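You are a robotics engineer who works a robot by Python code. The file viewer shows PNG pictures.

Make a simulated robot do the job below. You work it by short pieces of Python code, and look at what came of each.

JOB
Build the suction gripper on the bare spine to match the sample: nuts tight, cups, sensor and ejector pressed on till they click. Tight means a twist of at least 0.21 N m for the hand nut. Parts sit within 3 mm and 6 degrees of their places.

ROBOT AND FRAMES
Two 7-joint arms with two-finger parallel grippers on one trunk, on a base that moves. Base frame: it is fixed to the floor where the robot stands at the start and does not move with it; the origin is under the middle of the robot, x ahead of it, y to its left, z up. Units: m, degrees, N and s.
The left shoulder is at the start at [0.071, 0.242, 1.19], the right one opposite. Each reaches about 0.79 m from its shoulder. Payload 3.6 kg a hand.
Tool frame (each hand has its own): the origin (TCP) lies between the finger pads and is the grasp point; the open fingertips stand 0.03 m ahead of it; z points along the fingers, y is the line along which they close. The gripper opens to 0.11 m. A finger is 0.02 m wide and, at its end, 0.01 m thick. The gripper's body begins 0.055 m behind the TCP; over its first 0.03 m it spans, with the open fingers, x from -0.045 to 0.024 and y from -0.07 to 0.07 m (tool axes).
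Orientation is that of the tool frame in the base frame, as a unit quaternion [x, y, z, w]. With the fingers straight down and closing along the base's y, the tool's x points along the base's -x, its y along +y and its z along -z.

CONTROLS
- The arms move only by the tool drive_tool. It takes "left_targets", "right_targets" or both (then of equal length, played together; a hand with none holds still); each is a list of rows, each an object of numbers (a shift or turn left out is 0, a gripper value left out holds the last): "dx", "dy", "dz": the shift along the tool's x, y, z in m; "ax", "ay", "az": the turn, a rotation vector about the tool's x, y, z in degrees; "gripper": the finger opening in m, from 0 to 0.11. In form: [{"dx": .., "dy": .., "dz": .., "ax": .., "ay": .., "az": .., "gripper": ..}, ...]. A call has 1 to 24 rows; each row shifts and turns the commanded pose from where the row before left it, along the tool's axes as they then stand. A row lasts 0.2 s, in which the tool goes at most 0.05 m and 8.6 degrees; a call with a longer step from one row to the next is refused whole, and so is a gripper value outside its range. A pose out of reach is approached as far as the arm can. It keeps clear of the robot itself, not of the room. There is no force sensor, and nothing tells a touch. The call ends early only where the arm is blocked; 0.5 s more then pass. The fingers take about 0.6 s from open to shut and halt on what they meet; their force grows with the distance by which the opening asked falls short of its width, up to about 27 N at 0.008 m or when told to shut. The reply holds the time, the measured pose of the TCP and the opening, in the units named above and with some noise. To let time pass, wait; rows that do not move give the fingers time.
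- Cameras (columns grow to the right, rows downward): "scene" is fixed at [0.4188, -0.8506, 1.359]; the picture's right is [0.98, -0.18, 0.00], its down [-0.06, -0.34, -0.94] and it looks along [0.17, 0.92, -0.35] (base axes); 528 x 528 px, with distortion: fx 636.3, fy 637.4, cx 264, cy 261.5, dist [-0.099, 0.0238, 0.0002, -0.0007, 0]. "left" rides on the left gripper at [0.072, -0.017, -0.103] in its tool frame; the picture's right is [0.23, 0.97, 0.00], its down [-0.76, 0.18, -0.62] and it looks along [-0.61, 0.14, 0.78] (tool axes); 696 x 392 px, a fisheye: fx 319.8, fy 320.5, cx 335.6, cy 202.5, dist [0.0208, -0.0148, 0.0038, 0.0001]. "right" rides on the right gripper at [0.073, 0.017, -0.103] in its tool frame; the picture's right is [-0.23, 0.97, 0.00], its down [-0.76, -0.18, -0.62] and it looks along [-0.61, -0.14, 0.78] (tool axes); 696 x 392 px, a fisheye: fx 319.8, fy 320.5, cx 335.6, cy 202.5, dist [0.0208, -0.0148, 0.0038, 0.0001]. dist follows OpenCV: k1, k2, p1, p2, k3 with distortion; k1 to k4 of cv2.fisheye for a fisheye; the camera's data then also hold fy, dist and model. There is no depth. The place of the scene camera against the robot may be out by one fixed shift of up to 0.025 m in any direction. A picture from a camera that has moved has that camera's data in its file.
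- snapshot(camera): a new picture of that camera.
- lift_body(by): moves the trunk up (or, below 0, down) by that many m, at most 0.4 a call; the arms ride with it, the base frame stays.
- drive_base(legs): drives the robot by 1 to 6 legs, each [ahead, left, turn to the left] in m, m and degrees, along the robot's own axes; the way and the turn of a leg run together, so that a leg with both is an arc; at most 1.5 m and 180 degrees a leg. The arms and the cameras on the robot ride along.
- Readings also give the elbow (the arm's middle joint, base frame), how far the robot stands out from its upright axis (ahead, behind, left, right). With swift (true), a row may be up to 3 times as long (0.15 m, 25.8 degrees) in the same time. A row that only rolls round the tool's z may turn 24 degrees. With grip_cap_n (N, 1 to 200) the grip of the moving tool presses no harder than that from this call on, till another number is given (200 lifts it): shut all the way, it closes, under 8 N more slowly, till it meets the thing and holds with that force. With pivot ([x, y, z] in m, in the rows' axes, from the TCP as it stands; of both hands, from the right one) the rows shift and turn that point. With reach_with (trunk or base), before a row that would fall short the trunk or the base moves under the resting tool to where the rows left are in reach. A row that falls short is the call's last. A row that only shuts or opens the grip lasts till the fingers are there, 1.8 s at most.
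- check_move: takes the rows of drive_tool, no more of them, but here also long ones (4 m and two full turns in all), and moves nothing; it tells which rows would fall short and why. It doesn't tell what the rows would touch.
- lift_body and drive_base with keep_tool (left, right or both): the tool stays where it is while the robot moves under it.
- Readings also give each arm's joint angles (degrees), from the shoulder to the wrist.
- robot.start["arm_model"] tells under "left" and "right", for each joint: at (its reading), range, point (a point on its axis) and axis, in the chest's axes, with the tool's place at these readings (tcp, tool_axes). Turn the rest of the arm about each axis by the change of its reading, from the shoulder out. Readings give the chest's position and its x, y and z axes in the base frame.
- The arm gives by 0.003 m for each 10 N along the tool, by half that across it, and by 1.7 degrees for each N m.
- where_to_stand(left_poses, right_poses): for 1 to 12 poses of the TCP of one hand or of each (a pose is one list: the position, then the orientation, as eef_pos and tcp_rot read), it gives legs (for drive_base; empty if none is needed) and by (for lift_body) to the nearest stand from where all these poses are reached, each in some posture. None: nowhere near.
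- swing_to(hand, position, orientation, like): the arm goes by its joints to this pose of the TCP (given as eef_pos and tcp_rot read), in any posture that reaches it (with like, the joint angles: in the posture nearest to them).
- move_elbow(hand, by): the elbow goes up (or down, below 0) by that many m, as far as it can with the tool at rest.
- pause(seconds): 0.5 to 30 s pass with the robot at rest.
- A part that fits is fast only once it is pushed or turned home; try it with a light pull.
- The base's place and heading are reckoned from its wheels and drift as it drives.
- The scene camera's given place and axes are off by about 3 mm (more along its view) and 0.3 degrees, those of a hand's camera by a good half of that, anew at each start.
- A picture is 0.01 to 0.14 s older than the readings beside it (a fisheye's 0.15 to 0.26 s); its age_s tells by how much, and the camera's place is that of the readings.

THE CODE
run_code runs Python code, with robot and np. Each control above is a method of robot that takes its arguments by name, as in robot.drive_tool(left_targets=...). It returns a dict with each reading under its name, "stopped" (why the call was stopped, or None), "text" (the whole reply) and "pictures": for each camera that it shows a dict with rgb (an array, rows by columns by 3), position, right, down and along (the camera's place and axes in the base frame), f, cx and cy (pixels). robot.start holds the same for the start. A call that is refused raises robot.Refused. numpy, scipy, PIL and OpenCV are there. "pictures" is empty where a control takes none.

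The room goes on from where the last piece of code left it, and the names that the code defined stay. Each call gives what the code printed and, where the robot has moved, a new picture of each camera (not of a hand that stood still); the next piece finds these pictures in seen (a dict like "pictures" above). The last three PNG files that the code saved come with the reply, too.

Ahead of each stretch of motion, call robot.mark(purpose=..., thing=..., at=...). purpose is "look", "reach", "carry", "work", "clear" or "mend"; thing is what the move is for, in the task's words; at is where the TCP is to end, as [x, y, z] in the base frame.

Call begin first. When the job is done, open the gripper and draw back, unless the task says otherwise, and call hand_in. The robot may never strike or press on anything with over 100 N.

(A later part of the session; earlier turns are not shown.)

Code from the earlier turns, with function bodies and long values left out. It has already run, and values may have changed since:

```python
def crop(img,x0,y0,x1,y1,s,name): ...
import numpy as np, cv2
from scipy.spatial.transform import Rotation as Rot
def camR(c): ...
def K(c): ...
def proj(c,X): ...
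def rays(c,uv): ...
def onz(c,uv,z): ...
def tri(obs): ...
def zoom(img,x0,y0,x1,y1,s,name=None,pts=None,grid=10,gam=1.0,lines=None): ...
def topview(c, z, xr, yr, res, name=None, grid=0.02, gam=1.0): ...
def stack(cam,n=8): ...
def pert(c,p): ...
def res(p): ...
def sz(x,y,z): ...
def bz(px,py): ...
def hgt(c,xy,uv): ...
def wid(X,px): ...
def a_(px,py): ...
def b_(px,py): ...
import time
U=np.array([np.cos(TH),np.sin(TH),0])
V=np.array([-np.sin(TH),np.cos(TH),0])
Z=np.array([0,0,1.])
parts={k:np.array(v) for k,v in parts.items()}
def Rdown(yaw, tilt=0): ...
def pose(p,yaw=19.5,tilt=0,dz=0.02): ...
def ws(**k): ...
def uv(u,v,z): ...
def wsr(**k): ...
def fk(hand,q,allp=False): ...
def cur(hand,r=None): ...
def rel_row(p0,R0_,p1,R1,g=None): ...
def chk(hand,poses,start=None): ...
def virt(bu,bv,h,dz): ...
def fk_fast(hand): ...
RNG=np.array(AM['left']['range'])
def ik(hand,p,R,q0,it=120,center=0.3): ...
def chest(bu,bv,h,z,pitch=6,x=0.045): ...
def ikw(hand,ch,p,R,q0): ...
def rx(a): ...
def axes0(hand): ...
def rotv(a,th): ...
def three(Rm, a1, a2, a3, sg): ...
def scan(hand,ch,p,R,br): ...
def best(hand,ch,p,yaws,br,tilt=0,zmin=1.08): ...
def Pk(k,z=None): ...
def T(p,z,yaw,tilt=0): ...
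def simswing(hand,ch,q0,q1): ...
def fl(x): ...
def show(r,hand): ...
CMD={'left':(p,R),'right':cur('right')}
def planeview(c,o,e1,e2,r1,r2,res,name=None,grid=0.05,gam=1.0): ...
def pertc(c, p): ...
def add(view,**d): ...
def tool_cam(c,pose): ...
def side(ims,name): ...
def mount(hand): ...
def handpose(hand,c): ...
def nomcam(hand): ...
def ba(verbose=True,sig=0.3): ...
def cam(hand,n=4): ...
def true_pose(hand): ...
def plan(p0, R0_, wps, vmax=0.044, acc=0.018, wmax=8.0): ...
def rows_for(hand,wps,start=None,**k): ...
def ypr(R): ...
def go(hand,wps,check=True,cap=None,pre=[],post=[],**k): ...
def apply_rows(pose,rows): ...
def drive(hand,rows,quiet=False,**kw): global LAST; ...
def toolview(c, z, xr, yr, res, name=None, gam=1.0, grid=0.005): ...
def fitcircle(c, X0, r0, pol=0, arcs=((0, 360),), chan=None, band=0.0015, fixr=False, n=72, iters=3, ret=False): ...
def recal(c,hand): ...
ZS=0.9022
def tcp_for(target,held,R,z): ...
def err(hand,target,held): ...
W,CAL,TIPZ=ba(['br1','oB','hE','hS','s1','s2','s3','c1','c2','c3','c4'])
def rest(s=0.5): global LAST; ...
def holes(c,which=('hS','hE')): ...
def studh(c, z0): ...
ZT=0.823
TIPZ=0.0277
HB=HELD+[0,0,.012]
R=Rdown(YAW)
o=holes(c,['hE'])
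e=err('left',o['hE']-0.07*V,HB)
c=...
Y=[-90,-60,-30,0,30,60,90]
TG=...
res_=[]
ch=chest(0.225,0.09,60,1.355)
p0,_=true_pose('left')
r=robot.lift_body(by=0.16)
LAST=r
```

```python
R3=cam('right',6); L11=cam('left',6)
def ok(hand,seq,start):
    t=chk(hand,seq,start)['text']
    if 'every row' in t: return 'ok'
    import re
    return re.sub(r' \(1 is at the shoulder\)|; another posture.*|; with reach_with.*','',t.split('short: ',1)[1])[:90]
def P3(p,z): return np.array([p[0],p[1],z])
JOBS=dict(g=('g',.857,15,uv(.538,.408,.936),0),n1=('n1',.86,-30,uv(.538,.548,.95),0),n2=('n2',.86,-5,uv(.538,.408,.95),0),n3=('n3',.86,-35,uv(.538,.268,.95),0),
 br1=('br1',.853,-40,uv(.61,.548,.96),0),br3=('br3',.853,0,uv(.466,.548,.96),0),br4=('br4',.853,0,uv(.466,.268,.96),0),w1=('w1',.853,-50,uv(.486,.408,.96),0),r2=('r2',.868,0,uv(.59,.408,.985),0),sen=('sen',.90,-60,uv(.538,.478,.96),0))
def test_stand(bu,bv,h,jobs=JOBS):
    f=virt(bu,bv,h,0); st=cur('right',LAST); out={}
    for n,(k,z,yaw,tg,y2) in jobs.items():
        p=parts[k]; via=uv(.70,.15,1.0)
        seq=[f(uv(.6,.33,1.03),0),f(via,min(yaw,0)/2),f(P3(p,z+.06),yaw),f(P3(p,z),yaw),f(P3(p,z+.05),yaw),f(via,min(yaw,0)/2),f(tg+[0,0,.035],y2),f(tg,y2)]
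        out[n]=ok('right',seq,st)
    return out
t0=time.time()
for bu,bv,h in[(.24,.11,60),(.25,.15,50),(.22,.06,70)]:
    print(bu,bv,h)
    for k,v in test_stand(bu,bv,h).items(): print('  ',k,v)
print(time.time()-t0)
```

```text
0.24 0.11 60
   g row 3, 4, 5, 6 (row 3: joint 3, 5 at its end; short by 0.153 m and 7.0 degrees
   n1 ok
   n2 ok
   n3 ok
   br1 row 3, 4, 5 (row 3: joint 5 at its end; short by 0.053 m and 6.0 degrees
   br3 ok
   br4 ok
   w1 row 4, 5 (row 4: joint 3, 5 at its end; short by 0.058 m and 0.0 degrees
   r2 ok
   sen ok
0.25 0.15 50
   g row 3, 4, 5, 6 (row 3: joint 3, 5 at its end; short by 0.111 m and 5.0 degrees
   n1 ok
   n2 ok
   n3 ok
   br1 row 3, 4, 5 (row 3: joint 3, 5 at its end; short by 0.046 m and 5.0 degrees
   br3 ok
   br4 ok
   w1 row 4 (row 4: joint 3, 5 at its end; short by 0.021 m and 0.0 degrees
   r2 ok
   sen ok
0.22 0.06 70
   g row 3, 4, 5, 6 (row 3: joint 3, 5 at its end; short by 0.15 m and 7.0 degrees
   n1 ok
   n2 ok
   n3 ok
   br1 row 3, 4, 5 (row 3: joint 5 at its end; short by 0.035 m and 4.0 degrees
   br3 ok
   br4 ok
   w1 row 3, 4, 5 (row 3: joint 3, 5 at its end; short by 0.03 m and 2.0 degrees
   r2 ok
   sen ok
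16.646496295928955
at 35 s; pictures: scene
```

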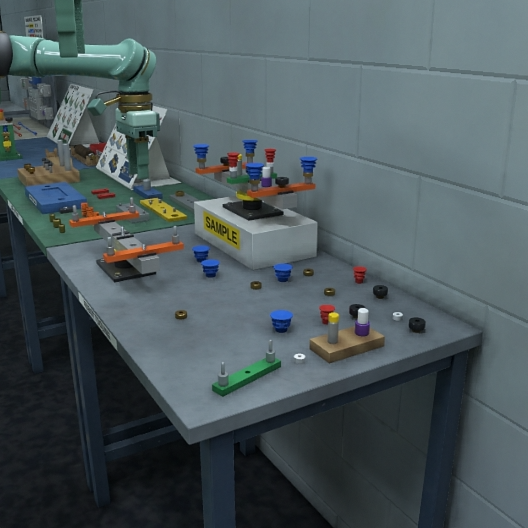

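```python
def chest2(bu,bv,h,z=1.3524): return chest(bu,bv,h,z,pitch=2.3,x=0.0154)
ch=chest2(.25,.13,55)
for n,p,y in[('s2',uv(.538,.408,.96),0),('s1n',uv(.466,.268,.99),0),('n2',Pk('n2'),0),('w1',Pk('w1',.853),-45),('g',Pk('g',.857),15),('br1',Pk('br1',.853),0)]:
    a=scan('right',ch,p,Rdown(19.5+y),1); b=scan('right',ch,p,Rdown(19.5+y),-1); print(n)
    for i in range(0,len(a),3):
        q=a[i,1:8]
        if (q[:3]>=RNG[:3,0]).all() and (q[:3]<=RNG[:3,1]).all(): print('  ',np.round(q).astype(int),np.round(b[i,5:8]).astype(int),np.round([a[i,8:11]@U,a[i,8:11]@V,a[i,10]],2))
```

```text
s2
   [  14  -17  -14   97  106  146 -172] [  44 -146  126] [0.44 0.15 1.07]
   [  97    9 -137   97 -103   51  -53] [104 -51 154] [0.67 0.26 1.36]
   [  87   18 -122   97 -119   68  -60] [ 98 -68 157] [0.7  0.23 1.31]
   [  74   23 -105   97 -134   84  -70] [ 94 -84 159] [0.71 0.2  1.25]
   [  60   24  -87   97 -151  101  -83] [  91 -101  160] [0.7  0.17 1.2 ]
   [  47   21  -69   97 -171  117  -99] [  88 -117  159] [0.66 0.15 1.14]
   [  35   15  -53   97  167  132 -118] [  83 -132  158] [0.62 0.13 1.1 ]
   [  25    6  -38   97  143  144 -140] [  77 -144  154] [0.56 0.13 1.07]
   [  19   -5  -26   97  121  150 -160] [  64 -150  144] [0.5  0.13 1.06]
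s1n
   [-12 -11 -26 131  71 180 159] [ 71 180 159] [0.38 0.02 1.05]
   [ 100   11 -138  131 -135   59  -14] [  77  -59 -162] [0.68 0.25 1.37]
   [  88   22 -126  131 -142   77  -30] [  82  -77 -166] [0.72 0.21 1.31]
   [  73   30 -111  131 -152   96  -46] [  86  -96 -168] [0.73 0.16 1.25]
   [  54   33  -93  131 -167  115  -65] [  89 -115 -169] [0.71 0.12 1.18]
   [ 36  31 -74 131 173 134 -89] [  93 -134 -169] [0.67 0.07 1.12]
   [  20   25  -58  131  143  157 -121] [  99 -157 -166] [0.61 0.04 1.08]
   [   7   15  -45  131  106  180 -161] [ 106  180 -161] [0.54 0.02 1.05]
   [ -4   2 -34 131  88 180 178] [ 88 180 178] [0.46 0.02 1.04]
n2
   [   5   44   19   53 -166   92  169] [ 68 -92  44] [ 0.67 -0.08  1.14]
   [  9  37  33  53 176  98 159] [ 56 -98  39] [ 0.66 -0.05  1.12]
   [ 15  31  46  53 160 102 150] [  43 -102   33] [ 0.66 -0.02  1.11]
   [ 22  26  59  53 144 102 141] [  28 -102   25] [0.66 0.01 1.1 ]
   [ 30  23  72  53 130 100 134] [  12 -100   16] [0.67 0.04 1.11]
   [ 38  22  85  53 117  95 129] [ -5 -95   6] [0.68 0.07 1.13]
   [ 46  22  98  53 105  88 125] [-23 -88  -3] [0.69 0.09 1.15]
   [ 54  24 111  53  94  80 124] [-40 -80 -11] [0.71 0.1  1.17]
   [ 61  28 124  53  83  70 124] [-58 -70 -18] [0.73 0.1  1.2 ]
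   [ 68  33 137  53  71  60 126] [-77 -60 -22] [0.75 0.1  1.23]
   [  69   68 -139   53  -46   39 -176] [154 -39  24] [ 0.77 -0.05  1.28]
   [  50   72 -105   53  -72   46 -169] [132 -46  35] [ 0.75 -0.07  1.26]
   [  26   71  -66   53  -93   55 -167] [116 -55  42] [ 0.74 -0.09  1.24]
   [  10   66  -35   53 -113   65 -170] [103 -65  46] [ 0.72 -0.1   1.21]
   [   3   59  -12   53 -131   75 -175] [ 91 -75  47] [ 0.7  -0.11  1.19]
   [   2   51    5   53 -149   84  178] [ 80 -84  46] [ 0.69 -0.1   1.16]
w1
   [ -53   10   43  108 -162   83 -142] [ 66 -83  86] [ 0.39 -0.22  1.16]
   [ -42    0   53  108 -174   95 -159] [ 64 -95  78] [ 0.37 -0.16  1.12]
   [ -30   -7   65  108  173  106 -177] [  60 -106   70] [ 0.37 -0.1   1.08]
   [-17 -11  79 108 159 114 165] [  54 -114   60] [ 0.39 -0.04  1.06]
   [ -3 -12  93 108 146 118 148] [  45 -118   48] [0.42 0.02 1.04]
   [ 11 -10 107 108 134 118 133] [  34 -118   32] [0.47 0.07 1.04]
   [ 24  -4 120 108 126 114 120] [  20 -114   15] [0.53 0.1  1.06]
   [ 36   4 131 108 120 106 111] [   7 -106   -3] [0.59 0.12 1.08]
   [ 46  14 141 108 116  95 102] [ -7 -95 -20] [0.65 0.12 1.12]
   [ -62   21   34  108 -153   70 -126] [ 66 -70  93] [ 0.43 -0.25  1.21]
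g
   [ -58  -11   45  117 -166   80  148] [ 59 -80  13] [ 0.29 -0.17  1.18]
   [ -46  -20   59  117 -175   91  129] [ 59 -91   4] [ 0.28 -0.11  1.14]
   [ 16 -18 125 117 140 117  58] [  38 -117  -44] [0.44 0.11 1.05]
   [ 27  -8 138 117 132 114  43] [  27 -114  -62] [0.51 0.12 1.06]
   [-32  83 -73 117 138  43 -38] [-19 -43 164] [ 0.7  -0.18  1.29]
   [148  97 107 117 138  43 -38] [-19 -43 164] [ 0.7  -0.18  1.29]
br1
   [ -37    1    3  125  150  104 -160] [  35 -104   86] [ 0.37 -0.13  1.09]
   [ -34  -15   13  125  144  104 -176] [  29 -104   69] [ 0.32 -0.07  1.09]
   [  68   47 -147  125 -179   63  -27] [  35  -63 -173] [0.76 0.06 1.24]
   [  50   58 -123  125 -178   69  -48] [ 40 -69 171] [ 0.75 -0.02  1.21]
   [  20   62  -88  125 -180   77  -67] [ 44 -77 156] [ 0.71 -0.09  1.19]
   [ -8  57 -54 125 176  85 -87] [ 45 -85 142] [ 0.66 -0.14  1.16]
   [ -25   45  -31  125  171   92 -106] [ 45 -92 129] [ 0.59 -0.17  1.14]
   [ -33   31  -17  125  164   98 -124] [ 44 -98 115] [ 0.52 -0.18  1.11]
   [ -36   16   -6  125  157  102 -143] [  40 -102  101] [ 0.44 -0.16  1.1 ]
at 35 s; pictures: none, as the robot has not moved
```

```python
pL=np.array([0.344,0.241,1.125]); RL=Rdown(-82,50)
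print(ok('left',[(pL,RL)],cur('left',LAST)))
chN=(np.array(LAST['chest position']),np.array(LAST['chest axes']).T)
f=virt(0.15,0.03,20,0); pR,RR=f(P3(parts['g'],1.0),14.7); print(pR,ypr(RR))
o=scan('right',chN,pR,RR,-1); o=o[o[:,0]>10]
for r_ in o: print(np.round(r_[:8]),np.round(r_[8:11],2))
```

```text
ok
[ 0.30721287 -0.31796396  1.        ] [-5.3 -0.   0. ]
[  21.   93.   69. -126.  126.   88.  -73.   88.] [ 0.17 -0.53  1.34]
[  36.   79.   72. -110.  126.   89.  -79.   88.] [ 0.15 -0.53  1.31]
[ 36.  62.  73. -91. 126.  89. -85.  87.] [ 0.14 -0.53  1.29]
[ 36.  46.  72. -72. 126.  90. -92.  87.] [ 0.13 -0.53  1.27]
[ 36.  32.  70. -56. 126.  91. -98.  87.] [ 0.11 -0.53  1.25]
[  36.   21.   66.  -43.  126.   92. -105.   88.] [ 0.1  -0.52  1.22]
[  36.   14.   62.  -33.  126.   93. -111.   88.] [ 0.09 -0.51  1.2 ]
[  36.    9.   58.  -26.  126.   94. -118.   88.] [ 0.08 -0.5   1.18]
[  36.    5.   53.  -20.  126.   95. -125.   89.] [ 0.07 -0.48  1.16]
[  33.    3.   48.  -15.  126.   96. -131.   90.] [ 0.07 -0.47  1.14]
[  25.    1.   43.  -11.  126.   98. -139.   91.] [ 0.06 -0.45  1.12]
[  18.    0.   38.   -7.  126.  100. -146.   92.] [ 0.06 -0.43  1.1 ]
at 35 s; pictures: scene
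```

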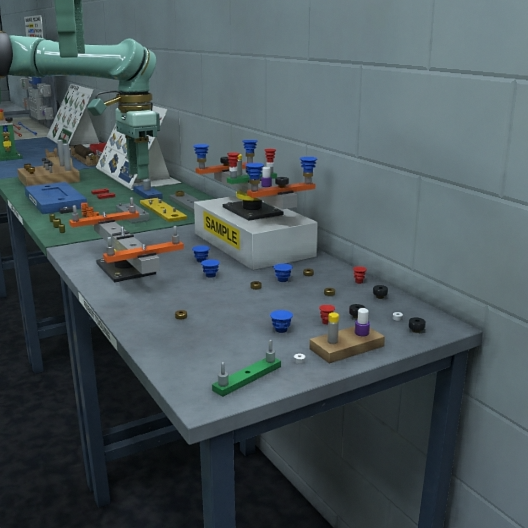

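```python
pR,RR=f(P3(parts['g'],1.0),194.7)
qR=[32,70,-56,126,91,-98,-93]
simswing('right',chN,LAST['right_joint angles'],qR)
```

```text
0.0 [0.346 0.04  1.349] zaxis [-0.  0. -1.] elbow [ 0.29 -0.24  1.53]
0.1 [0.325 0.072 1.34 ] zaxis [-0.27  0.36 -0.89] elbow [ 0.32 -0.28  1.48]
0.2 [0.319 0.094 1.36 ] zaxis [-0.42  0.68 -0.59] elbow [ 0.33 -0.31  1.44]
0.3 [0.347 0.097 1.392] zaxis [-0.36  0.91 -0.21] elbow [ 0.33 -0.35  1.39]
0.4 [0.406 0.073 1.406] zaxis [-0.09  0.99  0.09] elbow [ 0.32 -0.38  1.34]
0.5 [0.476 0.023 1.38 ] zaxis [0.28 0.94 0.18] elbow [ 0.29 -0.41  1.3 ]
0.6 [ 0.528 -0.044  1.309] zaxis [0.61 0.79 0.03] elbow [ 0.26 -0.44  1.27]
0.7 [ 0.537 -0.118  1.21 ] zaxis [ 0.75  0.59 -0.29] elbow [ 0.23 -0.47  1.25]
0.8 [ 0.494 -0.192  1.11 ] zaxis [ 0.66  0.38 -0.65] elbow [ 0.19 -0.49  1.24]
0.9 [ 0.41  -0.26   1.035] zaxis [ 0.38  0.18 -0.91] elbow [ 0.15 -0.51  1.24]
1.0 [ 0.307 -0.32   1.001] zaxis [ 0. -0. -1.] elbow [ 0.11 -0.53  1.25]
at 35 s; pictures: none, as the robot has not moved
```

```python
robot.mark(purpose='reach',thing='green bar',at=fl(P3(parts['g'],1.0)))
try:
    r=robot.swing_to(hand='right',position=fl(pR),orientation=fl(RR.as_quat()),like=qR); LAST=r; print(r['text']); CMD['right']=(pR,RR)
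except robot.Refused as e: print('refused',e)
```

```text
time: 39.7
left_eef_pos: [0.4176, 0.4333, 1.0981]
left_tcp_rot: [-0.168, 0.986, -0.004, -0.002]
left_finger_gap: 0.0424
left_joint angles: [65.9, 72.7, -68.9, 99.5, 115.4, -105.2, 78.1]
left_elbow: [0.1477, 0.5326, 1.3093]
right_eef_pos: [0.3076, -0.3186, 0.9993]
right_tcp_rot: [0.999, -0.045, 0.002, 0.001]
right_finger_gap: 0.1101
right_joint angles: [32.5, 69.9, -56.6, 126.0, 90.8, -97.7, -92.5]
right_elbow: [0.1157, -0.5277, 1.2479]
trunk travel left (down, up): [-0.465, 0.298]
robot x, y, heading: [-0.0001, -0.0014, -0.1]
stands out: [0.476, 0.27, 0.598, 0.599]
chest position: [0.0149, 0.0005, 1.3512]
chest axes: [[0.9992, 0.0, -0.0407], [0.0, 1.0, -0.0001], [0.0407, 0.0, 0.9992]]
at 40 s; pictures: scene, right
```

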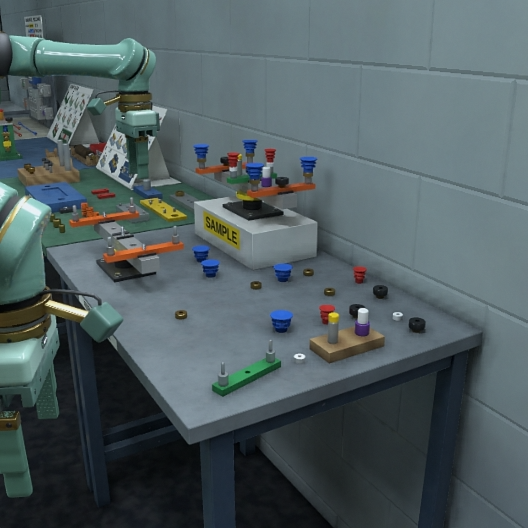

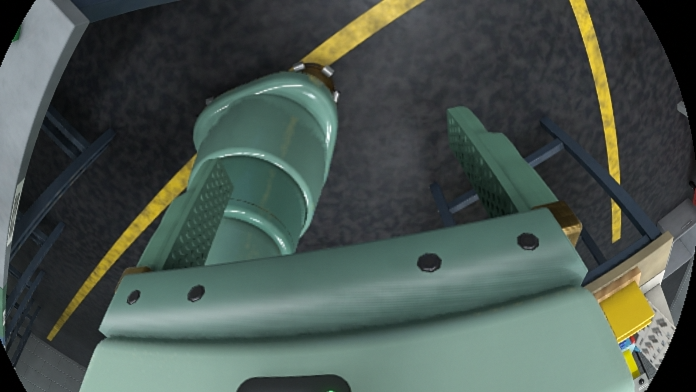

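```python
R4=cam('right',4)
dh=R4['position']*[1,1,0]; dh/=np.linalg.norm(dh); e1=np.cross(Z,dh)
planeview(R4,np.zeros(3),e1,Z,(-.4,.4),(-.3,1.0),0.002,'a.png',gam=0.7)
JOBS=dict(n1=('n1',.86,0,uv(.538,.548,.95),180),n2=('n2',.86,0,uv(.538,.408,.95),180),n3=('n3',.86,0,uv(.538,.268,.95),180),
 br1=('br1',.853,90,uv(.61,.548,.96),90),br3=('br3',.853,90,uv(.466,.548,.96),90),br4=('br4',.853,45,uv(.466,.268,.96),90),w1=('w1',.853,20,uv(.486,.408,.96),90),r2=('r2',.868,0,uv(.59,.408,.985),90),sen=('sen',.90,20,uv(.538,.478,.96),90),bC=('bC',.868,20,uv(.61,.548,.985),90))
def test_stand(bu,bv,h,jobs=JOBS):
    f=virt(bu,bv,h,0); st=cur('right',LAST); out={}
    for n,(k,z,yaw,tg,y2) in jobs.items():
        p=parts[k]; via=uv(.70,.15,1.0)
        seq=[f(uv(.65,.2,1.0),180),f(uv(.538,.408,.96),180),f(via,90+yaw/2),f(P3(p,z+.05),yaw),f(P3(p,z),yaw),f(P3(p,z+.04),yaw),f(via,(y2+yaw)/2),f(tg+[0,0,.035],y2),f(tg,y2)]
        out[n]=ok('right',seq,st)
    return out
for bu,bv,h in[(.235,.10,60),(.245,.14,50),(.22,.06,70)]:
    print(bu,bv,h)
    for k,v in test_stand(bu,bv,h).items(): print('  ',k,v)
```

```text
0.235 0.1 60
   n1 ok
   n2 ok
   n3 ok
   br1 ok
   br3 ok
   br4 ok
   w1 ok
   r2 ok
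   sen ok
   bC ok
0.245 0.14 50
   n1 ok
   n2 ok
   n3 ok
   br1 ok
   br3 ok
   br4 ok
   w1 ok
   r2 ok
   sen ok
   bC ok
0.22 0.06 70
   n1 ok
   n2 ok
   n3 ok
   br1 ok
   br3 ok
   br4 ok
   w1 ok
   r2 ok
   sen ok
   bC ok
at 40 s; pictures: scene, a.png
```

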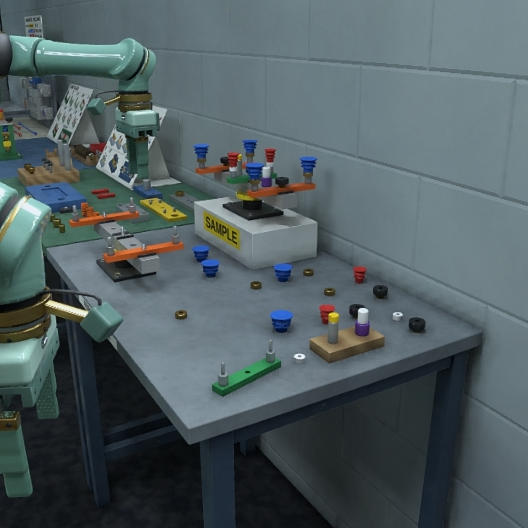

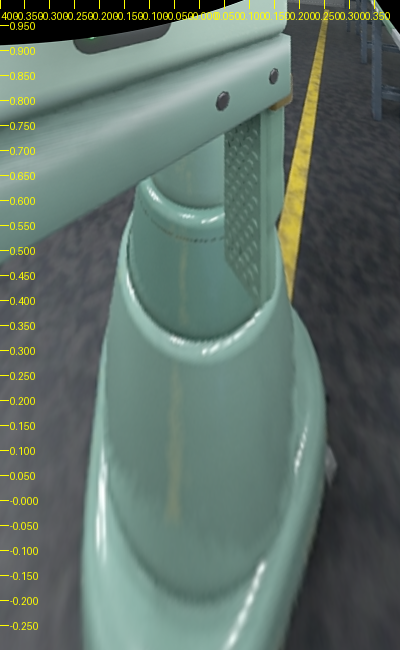

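```python
st=cur('right',LAST); g=parts['g']
for bu,bv,h in[(.235,.10,60),(.245,.14,50),(.24,.12,55),(.22,.06,70),(0.15,0.03,20)]:
    f=virt(bu,bv,h,0)
    for y0,y1 in((194.7,180),(14.7,180),(14.7,0)):
        seq=[f(P3(g,.93),y0),f(P3(g,.857),y0),f(P3(g,.91),y0),f(uv(.68,0.0,.97),(y0*2+y1)/3),f(uv(.66,.2,1.01),(y0+2*y1)/3),f(uv(.538,.408,1.0),y1),f(uv(.538,.408,.936),y1)]
        print(bu,bv,h,y0,y1,ok('right',seq,st))
```

```text
0.235 0.1 60 194.7 180 ok
0.235 0.1 60 14.7 180 row 1, 2, 3, 4, 5, 6, 7 (row 1: joint 1, 7 at its end; short by 0.016 m and 6.0 degrees
0.235 0.1 60 14.7 0 row 1, 2, 3, 4, 5, 6, 7 (row 1: joint 1, 7 at its end; short by 0.016 m and 6.0 degrees
0.245 0.14 50 194.7 180 ok
0.245 0.14 50 14.7 180 row 1, 2, 3, 4, 5, 6, 7 (row 1: joint 1, 7 at its end; short by 0.024 m and 9.0 degrees
0.245 0.14 50 14.7 0 row 1, 2, 3, 4, 5, 6, 7 (row 1: joint 1, 7 at its end; short by 0.024 m and 9.0 degrees
0.24 0.12 55 194.7 180 ok
0.24 0.12 55 14.7 180 row 1, 2, 3, 4, 5, 6, 7 (row 1: joint 1, 7 at its end; short by 0.02 m and 8.0 degrees
0.24 0.12 55 14.7 0 row 1, 2, 3, 4, 5, 6, 7 (row 1: joint 1, 7 at its end; short by 0.02 m and 8.0 degrees
0.22 0.06 70 194.7 180 row 1 (row 1: joint 4 at its end; short by 0.25 m and 30.0 degrees
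0.22 0.06 70 14.7 180 row 1, 4, 5, 6, 7 (row 1: joint 4 at its end; short by 0.244 m and 76.0 degrees
0.22 0.06 70 14.7 0 row 1, 4, 5, 6, 7 (row 1: joint 4 at its end; short by 0.244 m and 76.0 degrees
0.15 0.03 20 194.7 180 row 6, 7 (row 6: joint 2 at its end; short by 0.141 m and 3.0 degrees; no clear posture re
0.15 0.03 20 14.7 180 row 1, 2, 3, 4, 5, 6, 7 (row 1: joint 3, 7 at its end; short by 0.038 m and 97.0 degrees; 
0.15 0.03 20 14.7 0 row 1, 2, 3, 4, 5, 6, 7 (row 1: joint 3, 7 at its end; short by 0.038 m and 97.0 degrees;
at 40 s; pictures: scene
```

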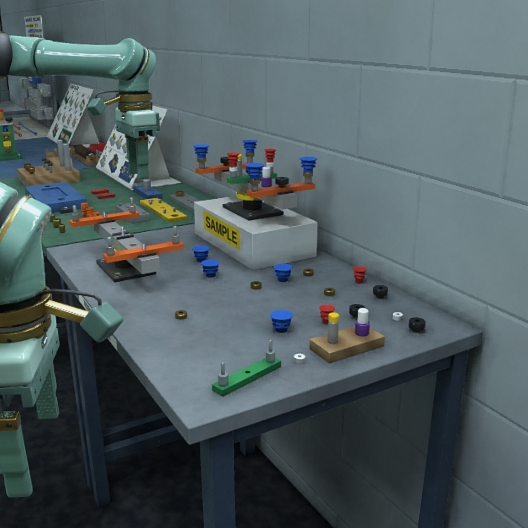

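```python
pL=np.array([0.364,0.21,1.125]); RL=Rdown(-82,50)
CMD['left']=cur('left',LAST)
robot.mark(purpose='clear',thing='second orange bar',at=fl(pL))
r=go('left',[dict(p=pL,R=RL)])
def leg_to(bu,bv,h):
    x,y,hd=LAST['robot x, y, heading']; tg=uv(bu,bv,0); th=np.radians(h+19.5-hd)
    d=Rot.from_euler('z',-hd,degrees=True).apply(tg-[x,y,0])[:2]
    M=np.array([[np.sin(th),-(1-np.cos(th))],[1-np.cos(th),np.sin(th)]])/th if abs(th)>1e-6 else np.eye(2)
    a=np.linalg.solve(M,d); return [float(a[0]),float(a[1]),float(np.degrees(th))]
if r is not None:
    robot.mark(purpose='reach',thing='green bar',at=fl(P3(parts['g'],1.0)))
    lg=leg_to(0.15,0.03,20); print(lg,uv(.15,.03,0))
    r=robot.drive_base(legs=[lg]); LAST=r; print(r['text']); rest()
```

```text
t 43.6 rows 15 true [0.3639 0.2095 1.1249] read-true [-0.   0.4 -0.3] cmd-true [0.3 1.6 0.5] ypr [-82.32, 49.72, 0.62] gap 0.0424 q [46, 74, -58, 122, 126, -56, -39] chest z 1.3512
[0.15371108958406438, 0.03138145691625142, 39.6] [0.13138202 0.07835027 0.        ]
time: 46.4
left_eef_pos: [0.2819, 0.4695, 1.1257]
left_tcp_rot: [0.333, 0.844, -0.151, 0.393]
left_finger_gap: 0.0424
left_joint angles: [45.5, 74.3, -57.9, 121.8, 125.9, -56.0, -38.8]
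left_elbow: [-0.112, 0.5697, 1.2799]
right_eef_pos: [0.5692, 0.0236, 0.9993]
right_tcp_rot: [0.957, 0.29, 0.001, 0.001]
right_finger_gap: 0.1101
right_joint angles: [32.6, 69.8, -56.6, 126.0, 90.8, -97.8, -92.5]
right_elbow: [0.5487, -0.2598, 1.2451]
trunk travel left (down, up): [-0.465, 0.298]
robot x, y, heading: [0.1276, 0.0786, 39.3]
stands out: [0.415, 0.308, 0.607, 0.599]
chest position: [0.1412, 0.0872, 1.3521]
chest axes: [[0.777, 0.6282, -0.0403], [-0.6287, 0.7776, 0.0002], [0.0314, 0.0252, 0.9992]]
at 47 s; pictures: scene, right, left
```

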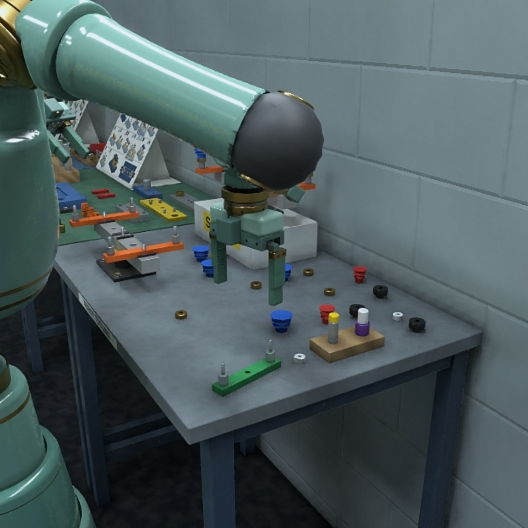

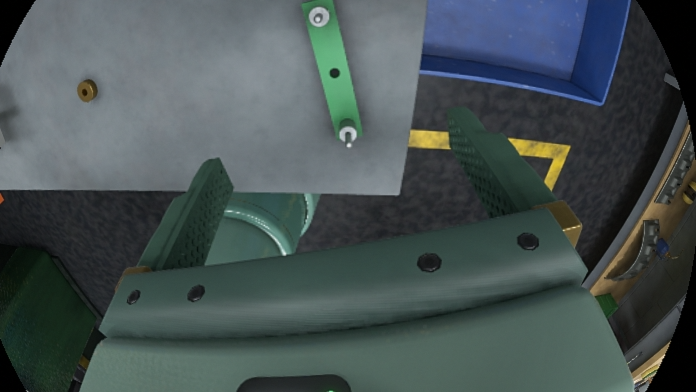

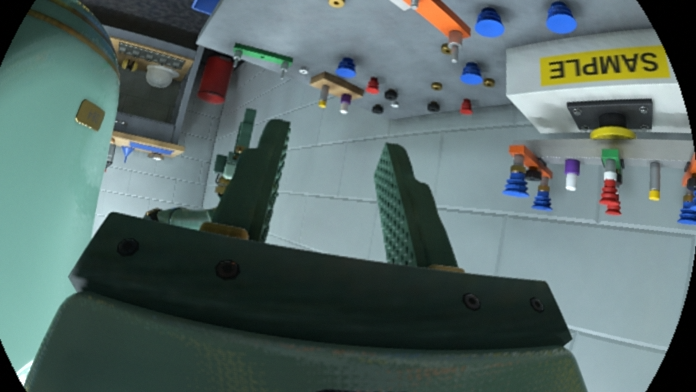

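```python
L12=cam('left',8); c=cam('right'); R5=c
zoom(L12,490,95,696,240,6,'a.png',grid=0,gam=.7).rotate(180).save('a.png')
X,rr,e=fitcircle(c,onz(c,np.array([334.5,73]),.835),0.0045,1,band=0.002); print(X,rr,e,(X-parts['g'])*1000)
a,ra,e=fitcircle(c,onz(c,np.array([318.5,15.5]),.852),0.0075,-1,band=0.002); b,rb,e2=fitcircle(c,onz(c,np.array([348,133.5]),.852),0.0075,-1,band=0.002); print(a,ra,e,b,rb,e2,np.linalg.norm(a-b))
yawG=np.degrees(np.arctan2(*(b-a)[[1,0]])); print(yawG)
zoom(c,280,0,400,160,6,'b.png',pts=proj(c,[X,a,b]))
```

```text
[0.56878308 0.02457797 0.835     ] 0.004325757128054879 0.07169558248617437 [-1.90188647 -3.83491681  0.24844832]
[0.61157917 0.05288886 0.852     ] 0.007591334522745504 0.050180240026398704 [ 0.52567739 -0.00396696  0.852     ] 0.007543238783779925 0.1079140149234907 0.10301310411362281
-146.5006149839905
at 47 s; pictures: a.png, b.png
```

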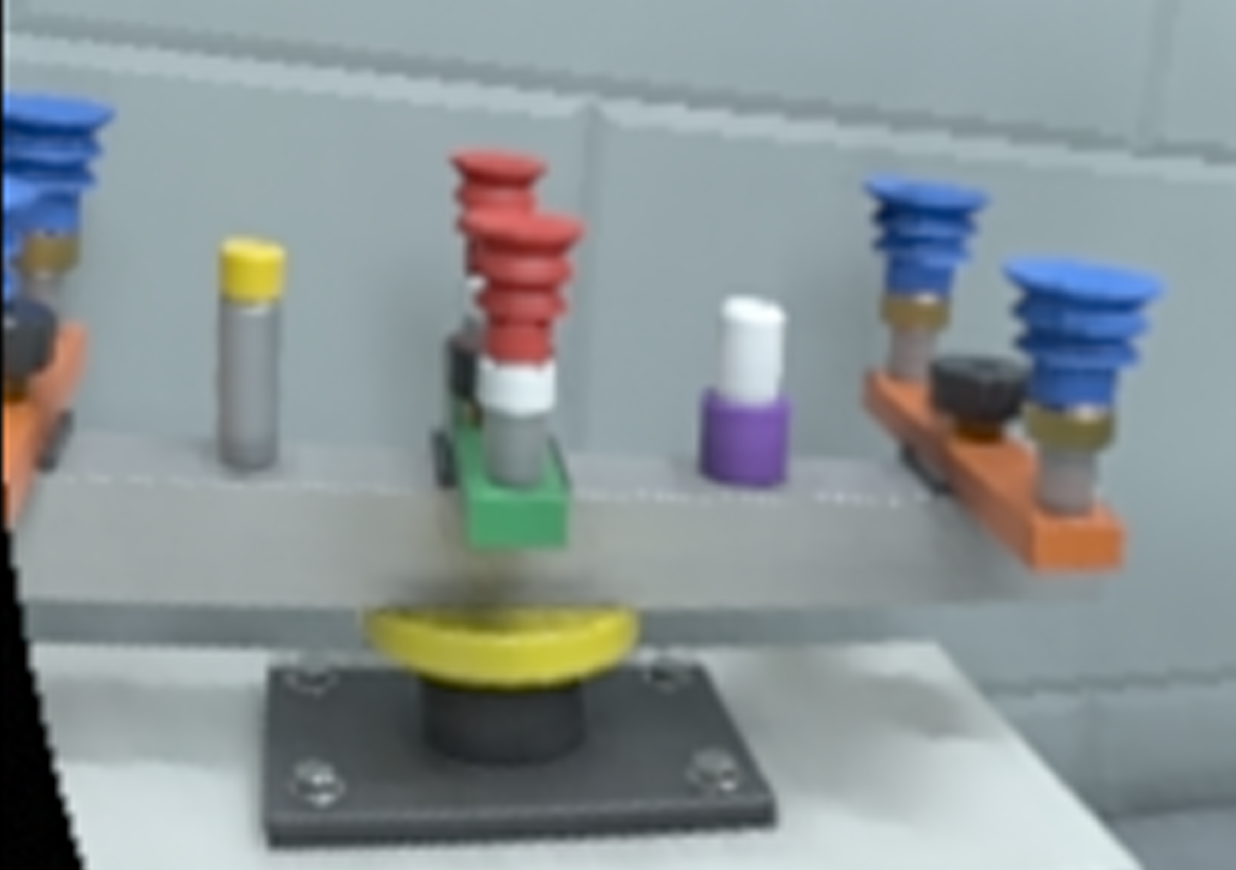

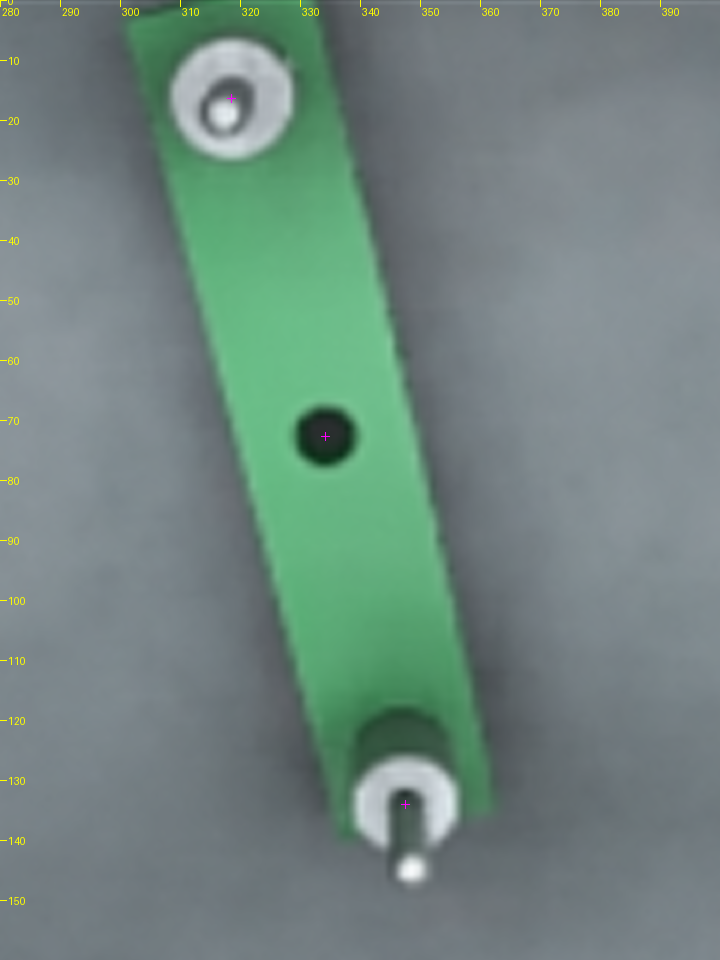

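```python
CMD['right']=cur('right',LAST)
pg=P3(X,ZT+0.0058+TIPZ); R=Rdown(yawG)
robot.mark(purpose='reach',thing='green bar',at=fl(pg))
r=go('right',[dict(p=pg+[0,0,.05],R=R,g=0.045),dict(p=pg,R=R,v=0.02)])
c=cam('right',2); X2,rr,e=fitcircle(c,X,0.0045,1,band=0.003); print((X2-X)*1000,rr,e,c['hand'][1].inv().apply(X2-c['hand'][0]))
zoom(c,220,0,460,260,3,'a.png',grid=20,pts=proj(c,[X,X2]))
```

```text
t 48.7 rows 7 true [0.5684 0.0233 0.8575] read-true [0.7 0.6 0.5] cmd-true [ 1.  -0.3  0.1] ypr [-146.24, -0.02, 0.13] gap 0.0454 q [22, 57, -61, 104, 70, -80, -106] chest z 1.3521
[ 0.40979214 -0.43871879  0.        ] 0.004512693291334667 0.05258670122949011 [ 0.00112747 -0.00030525  0.02253629]
at 49 s; pictures: scene, right, a.png
```

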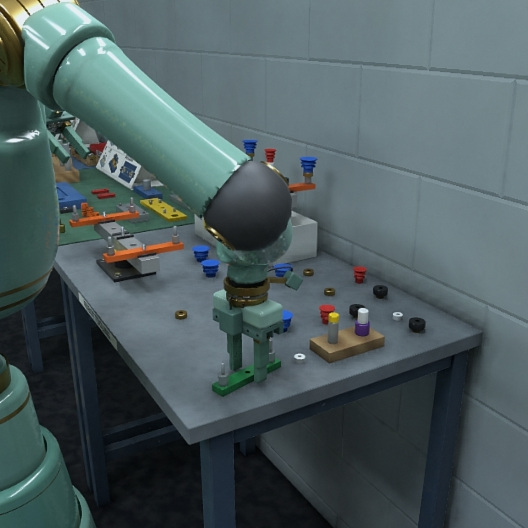

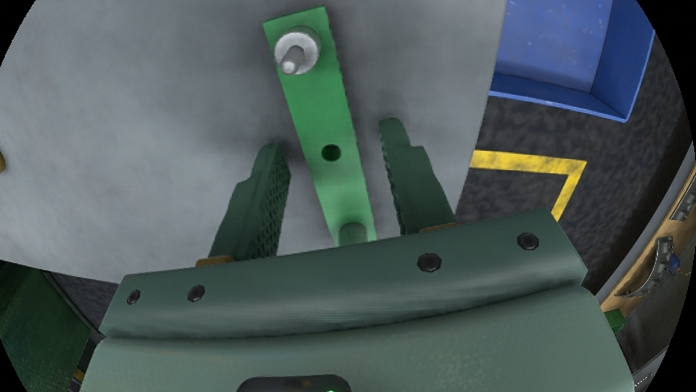

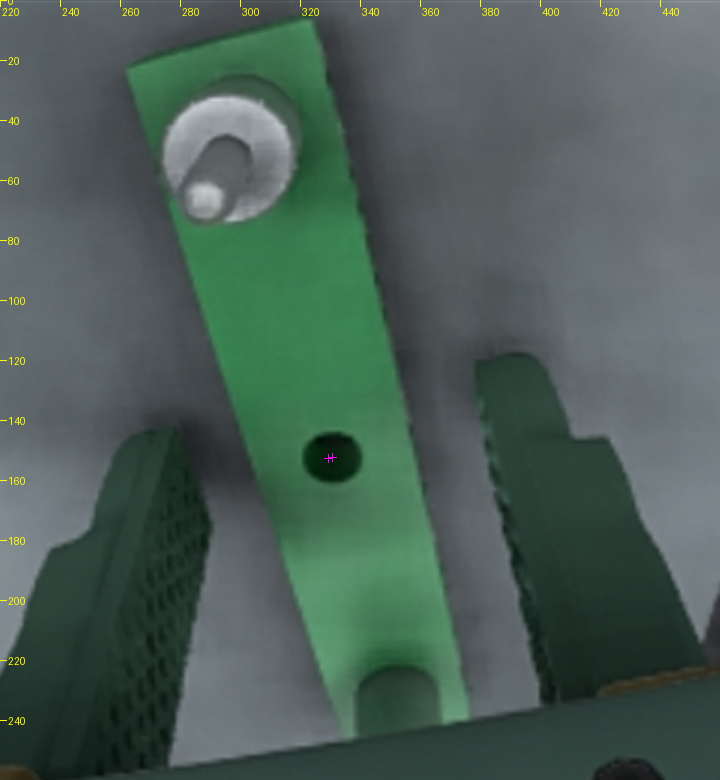

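```python
r=drive('right',[dict(gripper=0.0)])
c=cam('right'); R6=c; t=tool_cam(c,c['hand']); zt=c['hand'][0][2]-0.835
HELD,rr,e=fitcircle(t,[0.001,0,zt],0.0045,1,band=0.003); print(HELD,rr,e); HB=HELD+[0,0,.012]
toolview(c,zt,(-.03,.08),(-.03,.03),0.000125,'a.png',grid=0.01)
if 0.022<r['right_finger_gap']<0.026:
    p0,R0_=true_pose('right')
    robot.mark(purpose='carry',thing='green bar',at=fl(uv(.538,.408,.936)))
    r=go('right',[dict(p=P3(p0,1.0),R=R0_)])
    lg=leg_to(0.235,0.10,60); print(lg,uv(.235,.10,0))
    r=robot.drive_base(legs=[lg]); LAST=r; print(r['text']); rest(); CMD['right']=cur('right',LAST)
```

```text
t 49.9 rows 1 true [0.5685 0.0235 0.8576] read-true [0.7 0.6 0.5] cmd-true [ 1.  -0.5  0.1] ypr [-146.25, -0.01, 0.13] gap 0.0245 q [22, 57, -61, 104, 70, -80, -106] chest z 1.3521
[0.00063678 0.00011713 0.0225522 ] 0.004544929271496208 0.049270100032315696
t 51.6 rows 6 true [0.5691 0.0224 1.0008] read-true [-0.2  2.3  0.7] cmd-true [ 0.9  0.8 -0.7] ypr [-146.24, -0.05, 0.16] gap 0.0245 q [33, 70, -57, 126, 91, -98, -92] chest z 1.352
[0.11423559757618167, -0.004239644283642932, 40.2] [0.18814006 0.17270876 0.        ]
time: 54.2
left_eef_pos: [0.0527, 0.5701, 1.1248]
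left_tcp_rot: [0.022, 0.907, -0.008, 0.421]
left_finger_gap: 0.0424
left_joint angles: [45.5, 74.3, -57.9, 121.8, 125.9, -56.0, -38.8]
left_elbow: [-0.3138, 0.3915, 1.2831]
right_eef_pos: [0.5598, 0.4139, 1.0022]
right_tcp_rot: [0.798, 0.602, 0.001, 0.002]
right_finger_gap: 0.0245
right_joint angles: [33.4, 70.1, -57.2, 126.3, 91.4, -98.0, -92.2]
right_elbow: [0.7289, 0.1872, 1.249]
trunk travel left (down, up): [-0.465, 0.298]
robot x, y, heading: [0.1895, 0.174, 78.9]
stands out: [0.416, 0.326, 0.607, 0.599]
chest position: [0.1932, 0.1866, 1.351]
chest axes: [[0.1874, 0.9814, -0.0411], [-0.9822, 0.1876, -0.0001], [0.0077, 0.0404, 0.9992]]
at 55 s; pictures: scene, right, left, a.png
```

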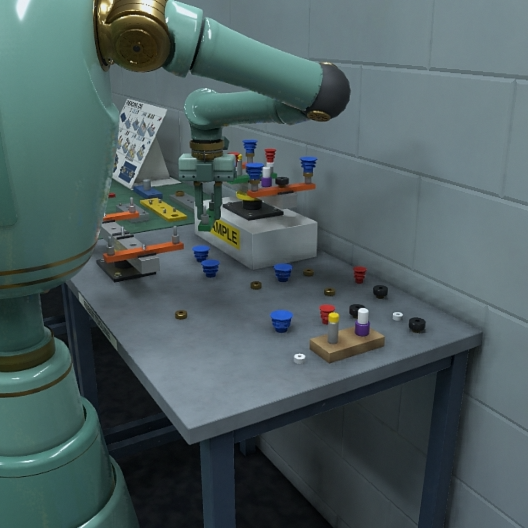

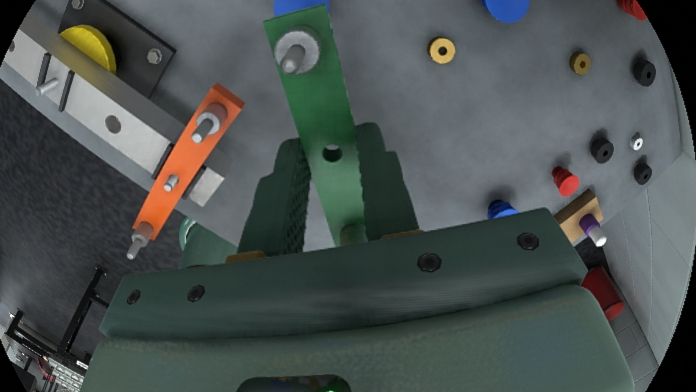

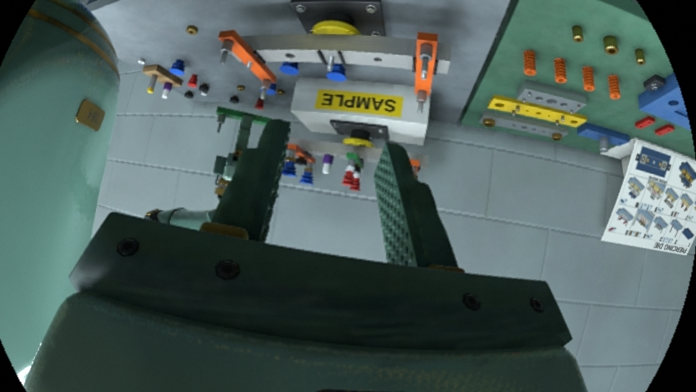

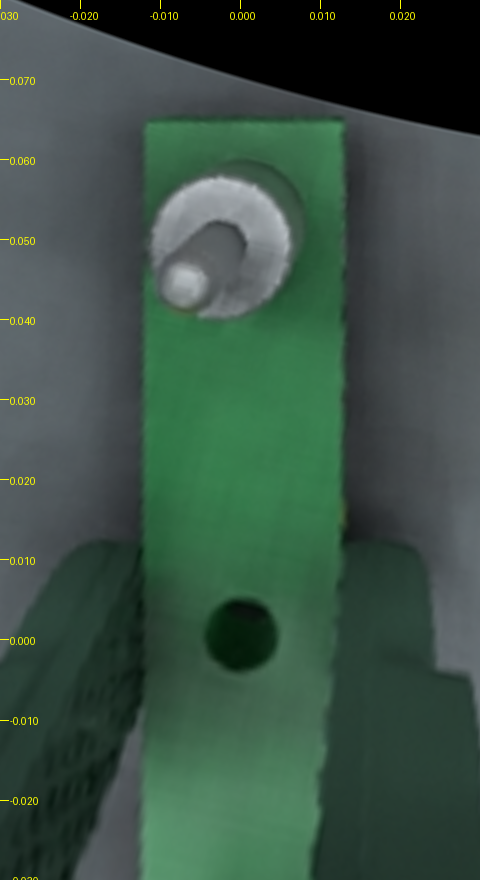

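```python
R7=cam('right',6); L13=cam('left',6)
names=['hE','hS','s1','s2','br2','br4','n1','n2','n3','w2','r1']
zoom(R7,0,20,260,270,4,'a.png',grid=20,pts=proj(R7,[W[n] for n in names]))
zoom(R7,420,20,680,260,4,'b.png',grid=20,pts=proj(R7,[W[n] for n in names]),gam=.8)
zoom(L13,180,0,470,125,5,'c.png',grid=20,pts=proj(L13,[W[n] for n in names+['s3','br1']]),gam=.8)
```

```text
at 55 s; pictures: a.png, b.png, c.png
```

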